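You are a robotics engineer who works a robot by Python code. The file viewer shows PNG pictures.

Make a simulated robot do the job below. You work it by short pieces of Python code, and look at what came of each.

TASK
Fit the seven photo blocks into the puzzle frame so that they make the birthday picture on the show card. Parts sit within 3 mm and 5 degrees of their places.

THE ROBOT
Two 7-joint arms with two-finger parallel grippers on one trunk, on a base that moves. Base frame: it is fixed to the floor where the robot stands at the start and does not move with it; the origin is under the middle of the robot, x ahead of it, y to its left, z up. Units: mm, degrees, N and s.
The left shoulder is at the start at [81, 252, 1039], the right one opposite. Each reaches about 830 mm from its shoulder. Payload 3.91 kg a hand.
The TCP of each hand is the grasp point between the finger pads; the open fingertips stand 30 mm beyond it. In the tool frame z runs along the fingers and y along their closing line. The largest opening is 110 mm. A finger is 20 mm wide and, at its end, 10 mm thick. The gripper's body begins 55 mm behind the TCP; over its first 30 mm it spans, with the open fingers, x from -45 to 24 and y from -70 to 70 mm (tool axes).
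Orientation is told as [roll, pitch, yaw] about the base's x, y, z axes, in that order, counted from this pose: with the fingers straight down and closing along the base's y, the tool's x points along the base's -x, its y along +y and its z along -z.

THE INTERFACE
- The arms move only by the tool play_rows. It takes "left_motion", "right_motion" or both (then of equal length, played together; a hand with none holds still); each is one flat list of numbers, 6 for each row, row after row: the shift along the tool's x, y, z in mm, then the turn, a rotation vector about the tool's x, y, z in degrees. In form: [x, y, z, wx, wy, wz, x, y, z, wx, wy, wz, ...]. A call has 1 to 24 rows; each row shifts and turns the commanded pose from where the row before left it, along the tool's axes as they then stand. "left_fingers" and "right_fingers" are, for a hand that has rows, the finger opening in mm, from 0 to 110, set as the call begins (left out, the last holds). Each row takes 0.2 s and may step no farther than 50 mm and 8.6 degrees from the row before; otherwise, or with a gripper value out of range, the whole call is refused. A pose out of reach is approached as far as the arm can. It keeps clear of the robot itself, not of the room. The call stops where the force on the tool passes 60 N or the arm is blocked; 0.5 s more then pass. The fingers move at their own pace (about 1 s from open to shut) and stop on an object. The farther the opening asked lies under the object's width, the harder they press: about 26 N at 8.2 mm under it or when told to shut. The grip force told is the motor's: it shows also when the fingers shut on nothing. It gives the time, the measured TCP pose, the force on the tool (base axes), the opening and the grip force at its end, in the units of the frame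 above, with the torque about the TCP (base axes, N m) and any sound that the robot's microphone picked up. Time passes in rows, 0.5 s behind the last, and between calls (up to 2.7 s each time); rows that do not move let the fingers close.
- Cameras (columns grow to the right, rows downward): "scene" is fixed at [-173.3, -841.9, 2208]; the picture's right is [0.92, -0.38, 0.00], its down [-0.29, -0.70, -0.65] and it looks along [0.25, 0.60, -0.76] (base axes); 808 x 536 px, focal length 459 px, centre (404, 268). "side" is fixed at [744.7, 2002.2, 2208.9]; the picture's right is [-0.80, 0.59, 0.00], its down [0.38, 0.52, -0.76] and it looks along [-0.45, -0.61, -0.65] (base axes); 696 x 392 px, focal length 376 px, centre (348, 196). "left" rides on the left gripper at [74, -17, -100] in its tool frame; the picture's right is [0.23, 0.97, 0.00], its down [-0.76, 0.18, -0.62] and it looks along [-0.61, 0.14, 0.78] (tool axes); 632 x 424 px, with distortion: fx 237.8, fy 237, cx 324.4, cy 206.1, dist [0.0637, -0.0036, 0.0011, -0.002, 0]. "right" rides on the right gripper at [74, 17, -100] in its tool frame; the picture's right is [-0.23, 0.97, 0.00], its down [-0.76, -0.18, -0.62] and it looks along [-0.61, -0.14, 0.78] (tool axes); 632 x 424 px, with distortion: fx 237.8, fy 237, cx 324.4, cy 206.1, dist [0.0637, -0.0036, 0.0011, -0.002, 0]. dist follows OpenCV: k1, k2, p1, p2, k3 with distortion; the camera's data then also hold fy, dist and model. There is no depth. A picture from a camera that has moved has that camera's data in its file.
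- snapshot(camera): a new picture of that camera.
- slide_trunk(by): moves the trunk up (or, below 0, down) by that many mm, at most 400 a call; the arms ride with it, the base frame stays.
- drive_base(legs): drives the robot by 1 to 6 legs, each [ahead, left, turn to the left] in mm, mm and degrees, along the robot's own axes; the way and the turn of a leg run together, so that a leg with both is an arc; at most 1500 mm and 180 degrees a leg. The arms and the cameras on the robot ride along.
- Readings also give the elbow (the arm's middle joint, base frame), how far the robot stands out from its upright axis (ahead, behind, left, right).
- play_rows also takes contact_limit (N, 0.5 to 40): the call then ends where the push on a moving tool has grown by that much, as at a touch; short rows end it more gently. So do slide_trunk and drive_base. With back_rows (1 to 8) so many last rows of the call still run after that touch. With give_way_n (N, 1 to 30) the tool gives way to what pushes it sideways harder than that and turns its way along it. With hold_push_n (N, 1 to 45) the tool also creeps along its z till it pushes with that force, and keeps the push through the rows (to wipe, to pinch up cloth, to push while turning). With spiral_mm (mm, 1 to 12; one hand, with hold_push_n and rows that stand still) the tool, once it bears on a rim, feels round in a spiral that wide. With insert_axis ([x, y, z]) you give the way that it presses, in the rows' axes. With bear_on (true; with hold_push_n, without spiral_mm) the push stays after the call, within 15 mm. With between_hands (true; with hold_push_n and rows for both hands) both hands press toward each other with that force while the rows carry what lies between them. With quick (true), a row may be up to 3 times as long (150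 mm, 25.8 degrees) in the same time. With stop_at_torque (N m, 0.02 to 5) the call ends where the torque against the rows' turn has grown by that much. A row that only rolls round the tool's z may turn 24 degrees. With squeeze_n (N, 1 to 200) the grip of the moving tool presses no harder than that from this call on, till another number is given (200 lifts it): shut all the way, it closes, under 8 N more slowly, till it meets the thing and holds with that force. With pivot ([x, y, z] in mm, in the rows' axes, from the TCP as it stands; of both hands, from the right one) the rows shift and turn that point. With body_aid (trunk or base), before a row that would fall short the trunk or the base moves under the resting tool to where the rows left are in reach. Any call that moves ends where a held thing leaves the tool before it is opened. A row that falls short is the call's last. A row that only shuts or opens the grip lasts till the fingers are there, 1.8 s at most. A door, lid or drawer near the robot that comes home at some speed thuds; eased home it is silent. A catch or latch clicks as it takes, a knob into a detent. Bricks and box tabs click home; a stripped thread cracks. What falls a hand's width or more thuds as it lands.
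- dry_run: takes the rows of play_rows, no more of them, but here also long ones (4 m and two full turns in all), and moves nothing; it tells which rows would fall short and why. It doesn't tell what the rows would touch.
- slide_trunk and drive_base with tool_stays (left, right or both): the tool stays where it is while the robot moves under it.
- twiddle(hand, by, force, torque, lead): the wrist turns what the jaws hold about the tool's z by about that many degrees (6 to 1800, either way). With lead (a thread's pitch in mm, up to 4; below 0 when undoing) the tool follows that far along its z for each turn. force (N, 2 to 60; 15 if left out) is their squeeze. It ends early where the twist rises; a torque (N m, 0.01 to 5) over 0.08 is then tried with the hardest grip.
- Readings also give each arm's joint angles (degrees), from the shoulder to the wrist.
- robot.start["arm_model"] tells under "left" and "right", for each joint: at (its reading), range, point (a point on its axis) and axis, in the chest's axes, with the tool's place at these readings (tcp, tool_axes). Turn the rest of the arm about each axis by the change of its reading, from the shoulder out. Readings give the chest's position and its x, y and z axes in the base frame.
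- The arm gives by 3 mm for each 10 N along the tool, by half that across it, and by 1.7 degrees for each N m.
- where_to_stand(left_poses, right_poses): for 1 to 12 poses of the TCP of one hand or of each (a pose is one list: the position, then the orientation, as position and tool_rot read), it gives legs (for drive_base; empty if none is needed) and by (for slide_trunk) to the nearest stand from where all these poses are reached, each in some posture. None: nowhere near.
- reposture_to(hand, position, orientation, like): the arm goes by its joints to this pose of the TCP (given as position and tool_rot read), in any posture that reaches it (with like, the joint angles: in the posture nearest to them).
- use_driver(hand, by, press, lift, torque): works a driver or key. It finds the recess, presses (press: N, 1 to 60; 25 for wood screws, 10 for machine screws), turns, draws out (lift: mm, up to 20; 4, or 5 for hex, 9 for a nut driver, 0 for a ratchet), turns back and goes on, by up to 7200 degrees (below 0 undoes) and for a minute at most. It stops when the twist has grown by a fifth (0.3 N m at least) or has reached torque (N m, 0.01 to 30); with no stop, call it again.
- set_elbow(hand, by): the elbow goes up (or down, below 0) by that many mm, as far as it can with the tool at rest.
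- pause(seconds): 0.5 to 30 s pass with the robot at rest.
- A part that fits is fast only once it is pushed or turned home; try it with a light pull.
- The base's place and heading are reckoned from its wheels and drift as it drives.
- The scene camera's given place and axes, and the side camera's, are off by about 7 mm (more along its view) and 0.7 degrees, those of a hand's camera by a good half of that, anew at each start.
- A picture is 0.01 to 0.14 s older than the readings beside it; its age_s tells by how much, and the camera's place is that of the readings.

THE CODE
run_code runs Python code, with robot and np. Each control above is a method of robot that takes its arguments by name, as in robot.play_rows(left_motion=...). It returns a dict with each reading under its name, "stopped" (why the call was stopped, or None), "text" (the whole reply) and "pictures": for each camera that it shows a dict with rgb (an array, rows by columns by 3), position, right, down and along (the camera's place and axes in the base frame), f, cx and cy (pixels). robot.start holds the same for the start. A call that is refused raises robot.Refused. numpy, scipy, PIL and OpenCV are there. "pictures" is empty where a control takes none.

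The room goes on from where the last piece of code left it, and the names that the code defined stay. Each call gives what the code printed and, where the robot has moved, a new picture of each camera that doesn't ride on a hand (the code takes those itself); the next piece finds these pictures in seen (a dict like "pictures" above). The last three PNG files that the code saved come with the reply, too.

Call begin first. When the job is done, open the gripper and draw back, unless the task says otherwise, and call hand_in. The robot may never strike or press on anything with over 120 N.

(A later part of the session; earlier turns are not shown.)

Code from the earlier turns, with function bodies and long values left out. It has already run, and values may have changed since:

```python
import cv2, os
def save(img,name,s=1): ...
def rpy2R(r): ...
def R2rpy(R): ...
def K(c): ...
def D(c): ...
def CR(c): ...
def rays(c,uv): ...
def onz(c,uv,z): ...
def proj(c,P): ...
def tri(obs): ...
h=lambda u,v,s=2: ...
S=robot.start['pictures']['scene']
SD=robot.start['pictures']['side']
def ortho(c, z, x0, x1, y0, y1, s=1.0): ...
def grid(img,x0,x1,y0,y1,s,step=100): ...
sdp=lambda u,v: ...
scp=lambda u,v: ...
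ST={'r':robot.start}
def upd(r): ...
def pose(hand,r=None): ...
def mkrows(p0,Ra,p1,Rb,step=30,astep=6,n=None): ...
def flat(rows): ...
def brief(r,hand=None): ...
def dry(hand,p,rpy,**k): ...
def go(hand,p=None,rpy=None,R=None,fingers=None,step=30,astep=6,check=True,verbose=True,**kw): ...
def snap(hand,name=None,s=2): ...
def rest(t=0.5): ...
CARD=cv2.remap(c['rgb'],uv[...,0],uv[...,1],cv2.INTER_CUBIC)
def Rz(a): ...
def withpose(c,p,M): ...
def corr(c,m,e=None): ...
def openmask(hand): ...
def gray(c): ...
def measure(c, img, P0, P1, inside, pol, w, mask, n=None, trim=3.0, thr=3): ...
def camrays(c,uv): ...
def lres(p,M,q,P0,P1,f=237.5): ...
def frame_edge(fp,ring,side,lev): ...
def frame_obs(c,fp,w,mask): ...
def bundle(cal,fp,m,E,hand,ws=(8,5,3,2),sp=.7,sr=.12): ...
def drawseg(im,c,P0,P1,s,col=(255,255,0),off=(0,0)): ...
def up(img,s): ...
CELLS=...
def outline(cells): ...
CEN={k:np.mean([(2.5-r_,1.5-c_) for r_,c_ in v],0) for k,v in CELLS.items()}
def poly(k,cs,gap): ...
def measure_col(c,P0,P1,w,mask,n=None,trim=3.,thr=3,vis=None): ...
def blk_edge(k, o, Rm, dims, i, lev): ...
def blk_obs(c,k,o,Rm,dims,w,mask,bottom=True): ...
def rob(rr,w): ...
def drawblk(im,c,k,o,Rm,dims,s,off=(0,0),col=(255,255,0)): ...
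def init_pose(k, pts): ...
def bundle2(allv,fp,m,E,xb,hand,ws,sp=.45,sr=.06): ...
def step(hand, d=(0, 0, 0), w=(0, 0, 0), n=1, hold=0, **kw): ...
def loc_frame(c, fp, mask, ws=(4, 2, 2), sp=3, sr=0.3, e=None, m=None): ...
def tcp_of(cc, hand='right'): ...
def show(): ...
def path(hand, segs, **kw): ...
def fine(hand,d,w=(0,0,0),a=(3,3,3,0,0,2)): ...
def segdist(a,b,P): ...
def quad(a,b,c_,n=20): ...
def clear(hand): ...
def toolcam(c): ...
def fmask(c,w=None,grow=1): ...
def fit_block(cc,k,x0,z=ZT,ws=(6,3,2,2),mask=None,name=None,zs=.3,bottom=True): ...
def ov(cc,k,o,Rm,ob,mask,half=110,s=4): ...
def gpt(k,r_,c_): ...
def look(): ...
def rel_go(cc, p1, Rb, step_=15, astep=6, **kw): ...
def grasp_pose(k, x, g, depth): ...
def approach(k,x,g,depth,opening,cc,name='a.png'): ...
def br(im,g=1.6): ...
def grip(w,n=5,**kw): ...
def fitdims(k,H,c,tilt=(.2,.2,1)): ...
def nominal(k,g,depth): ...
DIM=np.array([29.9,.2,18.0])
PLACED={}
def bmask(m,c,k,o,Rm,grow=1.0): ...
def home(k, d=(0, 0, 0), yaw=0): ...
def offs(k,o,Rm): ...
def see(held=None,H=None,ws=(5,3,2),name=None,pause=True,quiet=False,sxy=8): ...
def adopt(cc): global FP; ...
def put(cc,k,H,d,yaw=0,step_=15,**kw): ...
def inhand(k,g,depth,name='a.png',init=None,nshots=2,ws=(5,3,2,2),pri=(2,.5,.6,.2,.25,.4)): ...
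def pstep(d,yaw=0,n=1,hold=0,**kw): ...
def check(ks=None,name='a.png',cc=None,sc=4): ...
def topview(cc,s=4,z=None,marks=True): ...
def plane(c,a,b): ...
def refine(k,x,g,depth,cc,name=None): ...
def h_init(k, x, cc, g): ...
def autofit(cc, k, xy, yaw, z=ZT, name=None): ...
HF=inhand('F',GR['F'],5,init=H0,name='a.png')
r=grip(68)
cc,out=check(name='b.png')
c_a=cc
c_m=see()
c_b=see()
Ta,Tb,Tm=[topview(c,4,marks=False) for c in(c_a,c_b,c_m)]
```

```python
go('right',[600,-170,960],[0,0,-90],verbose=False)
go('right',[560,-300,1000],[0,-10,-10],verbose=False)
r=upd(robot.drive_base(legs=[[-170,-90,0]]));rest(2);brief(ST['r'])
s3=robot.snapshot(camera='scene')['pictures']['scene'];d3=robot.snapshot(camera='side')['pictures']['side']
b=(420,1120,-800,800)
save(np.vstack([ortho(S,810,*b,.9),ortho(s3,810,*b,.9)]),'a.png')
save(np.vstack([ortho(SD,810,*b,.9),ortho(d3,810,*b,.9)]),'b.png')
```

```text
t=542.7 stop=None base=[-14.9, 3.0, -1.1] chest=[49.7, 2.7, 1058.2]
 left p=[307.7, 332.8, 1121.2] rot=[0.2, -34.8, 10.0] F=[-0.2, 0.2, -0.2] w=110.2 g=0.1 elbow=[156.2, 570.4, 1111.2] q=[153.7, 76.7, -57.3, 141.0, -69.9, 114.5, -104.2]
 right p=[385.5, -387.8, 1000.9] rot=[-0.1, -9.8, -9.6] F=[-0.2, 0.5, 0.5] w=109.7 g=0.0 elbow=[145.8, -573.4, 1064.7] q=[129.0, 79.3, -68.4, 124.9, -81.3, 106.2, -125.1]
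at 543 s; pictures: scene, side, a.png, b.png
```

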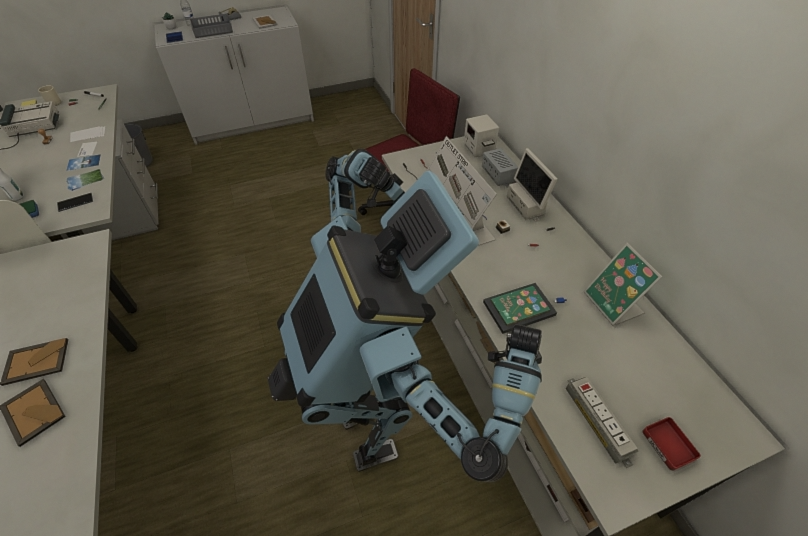

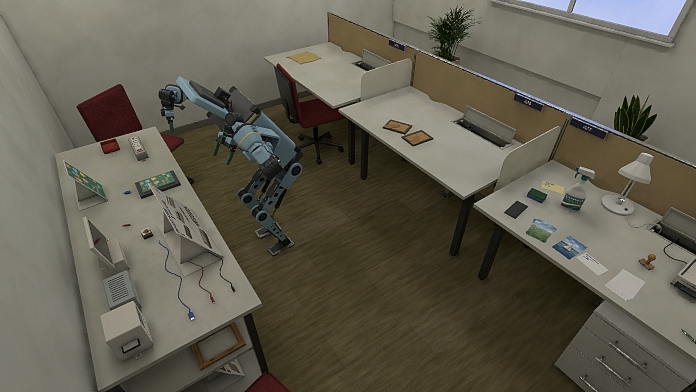

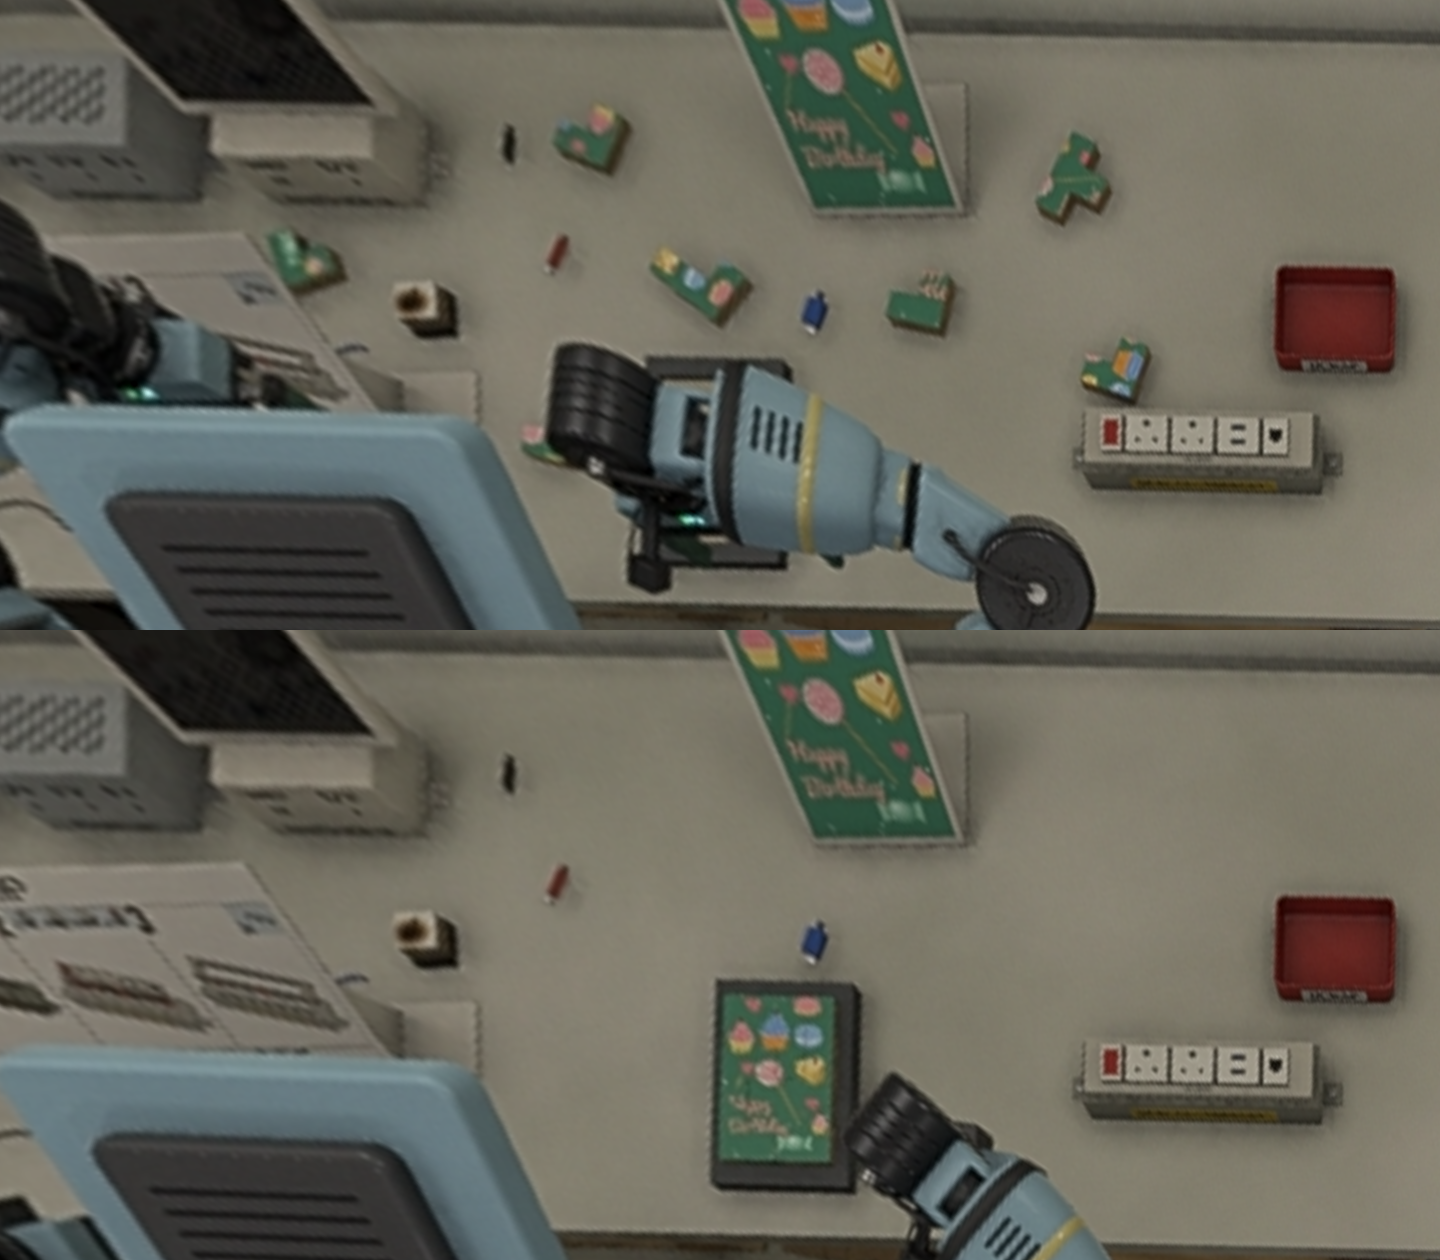

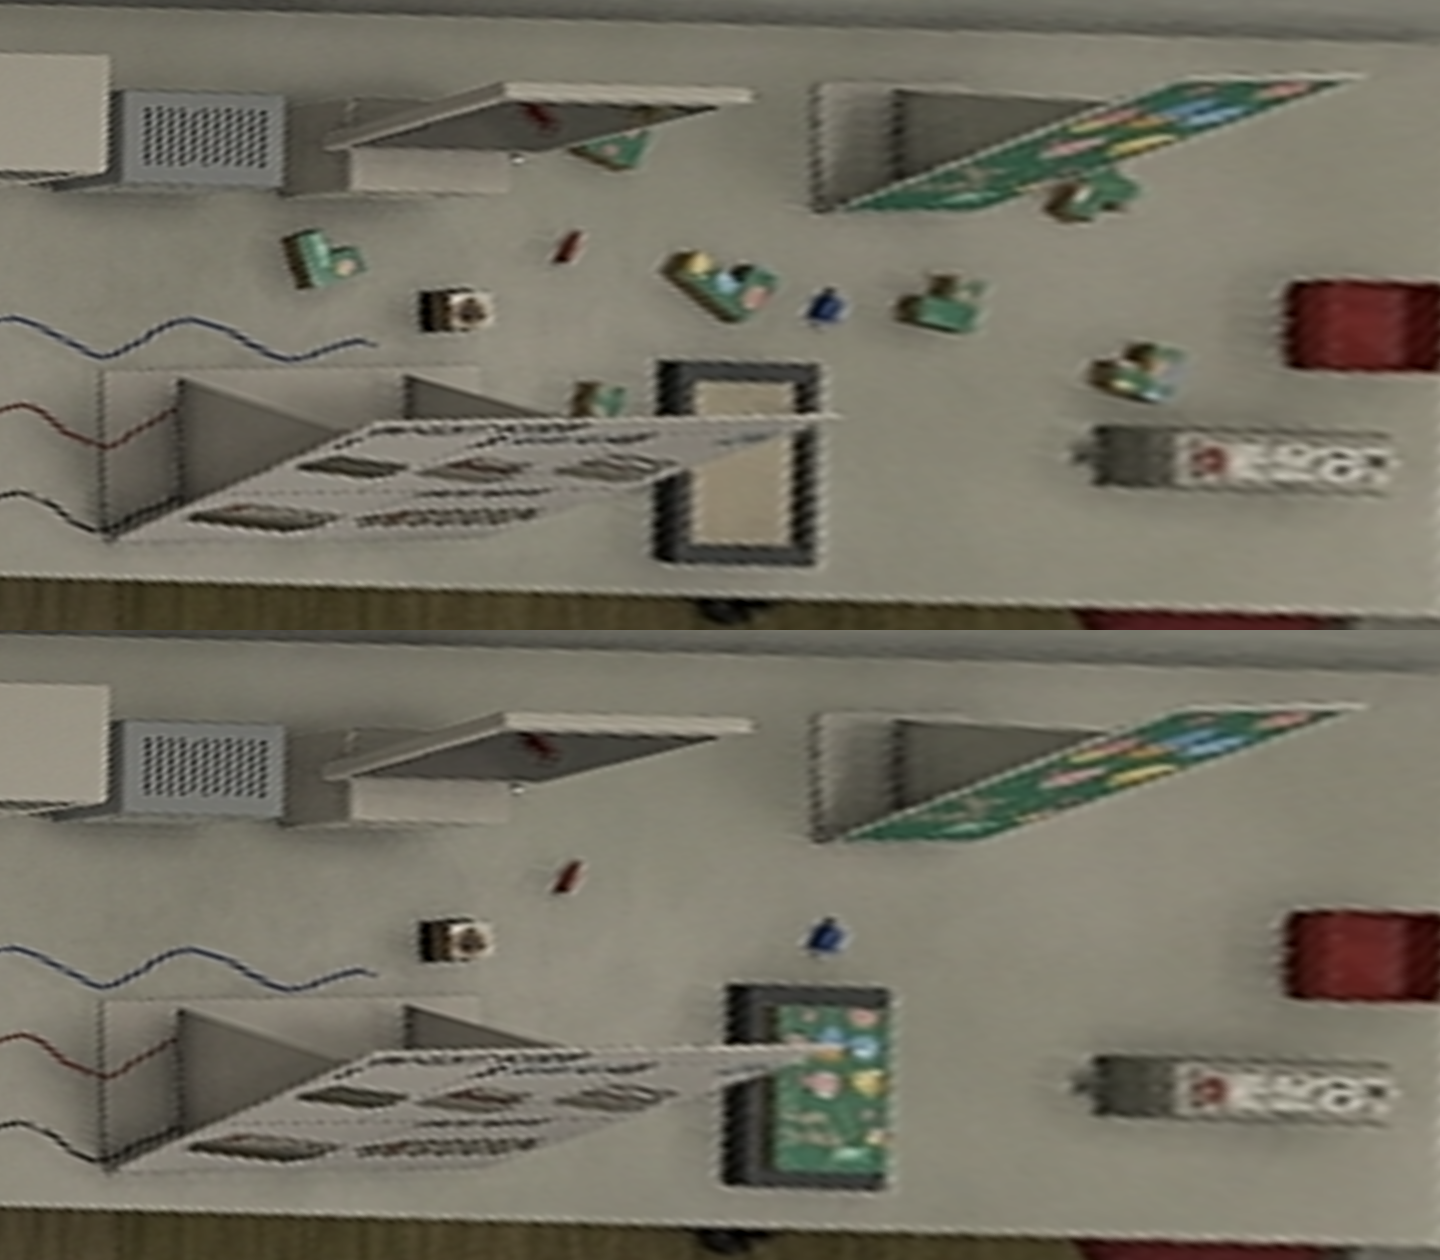

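Request:
hand_in()

```text
Handed in.
```

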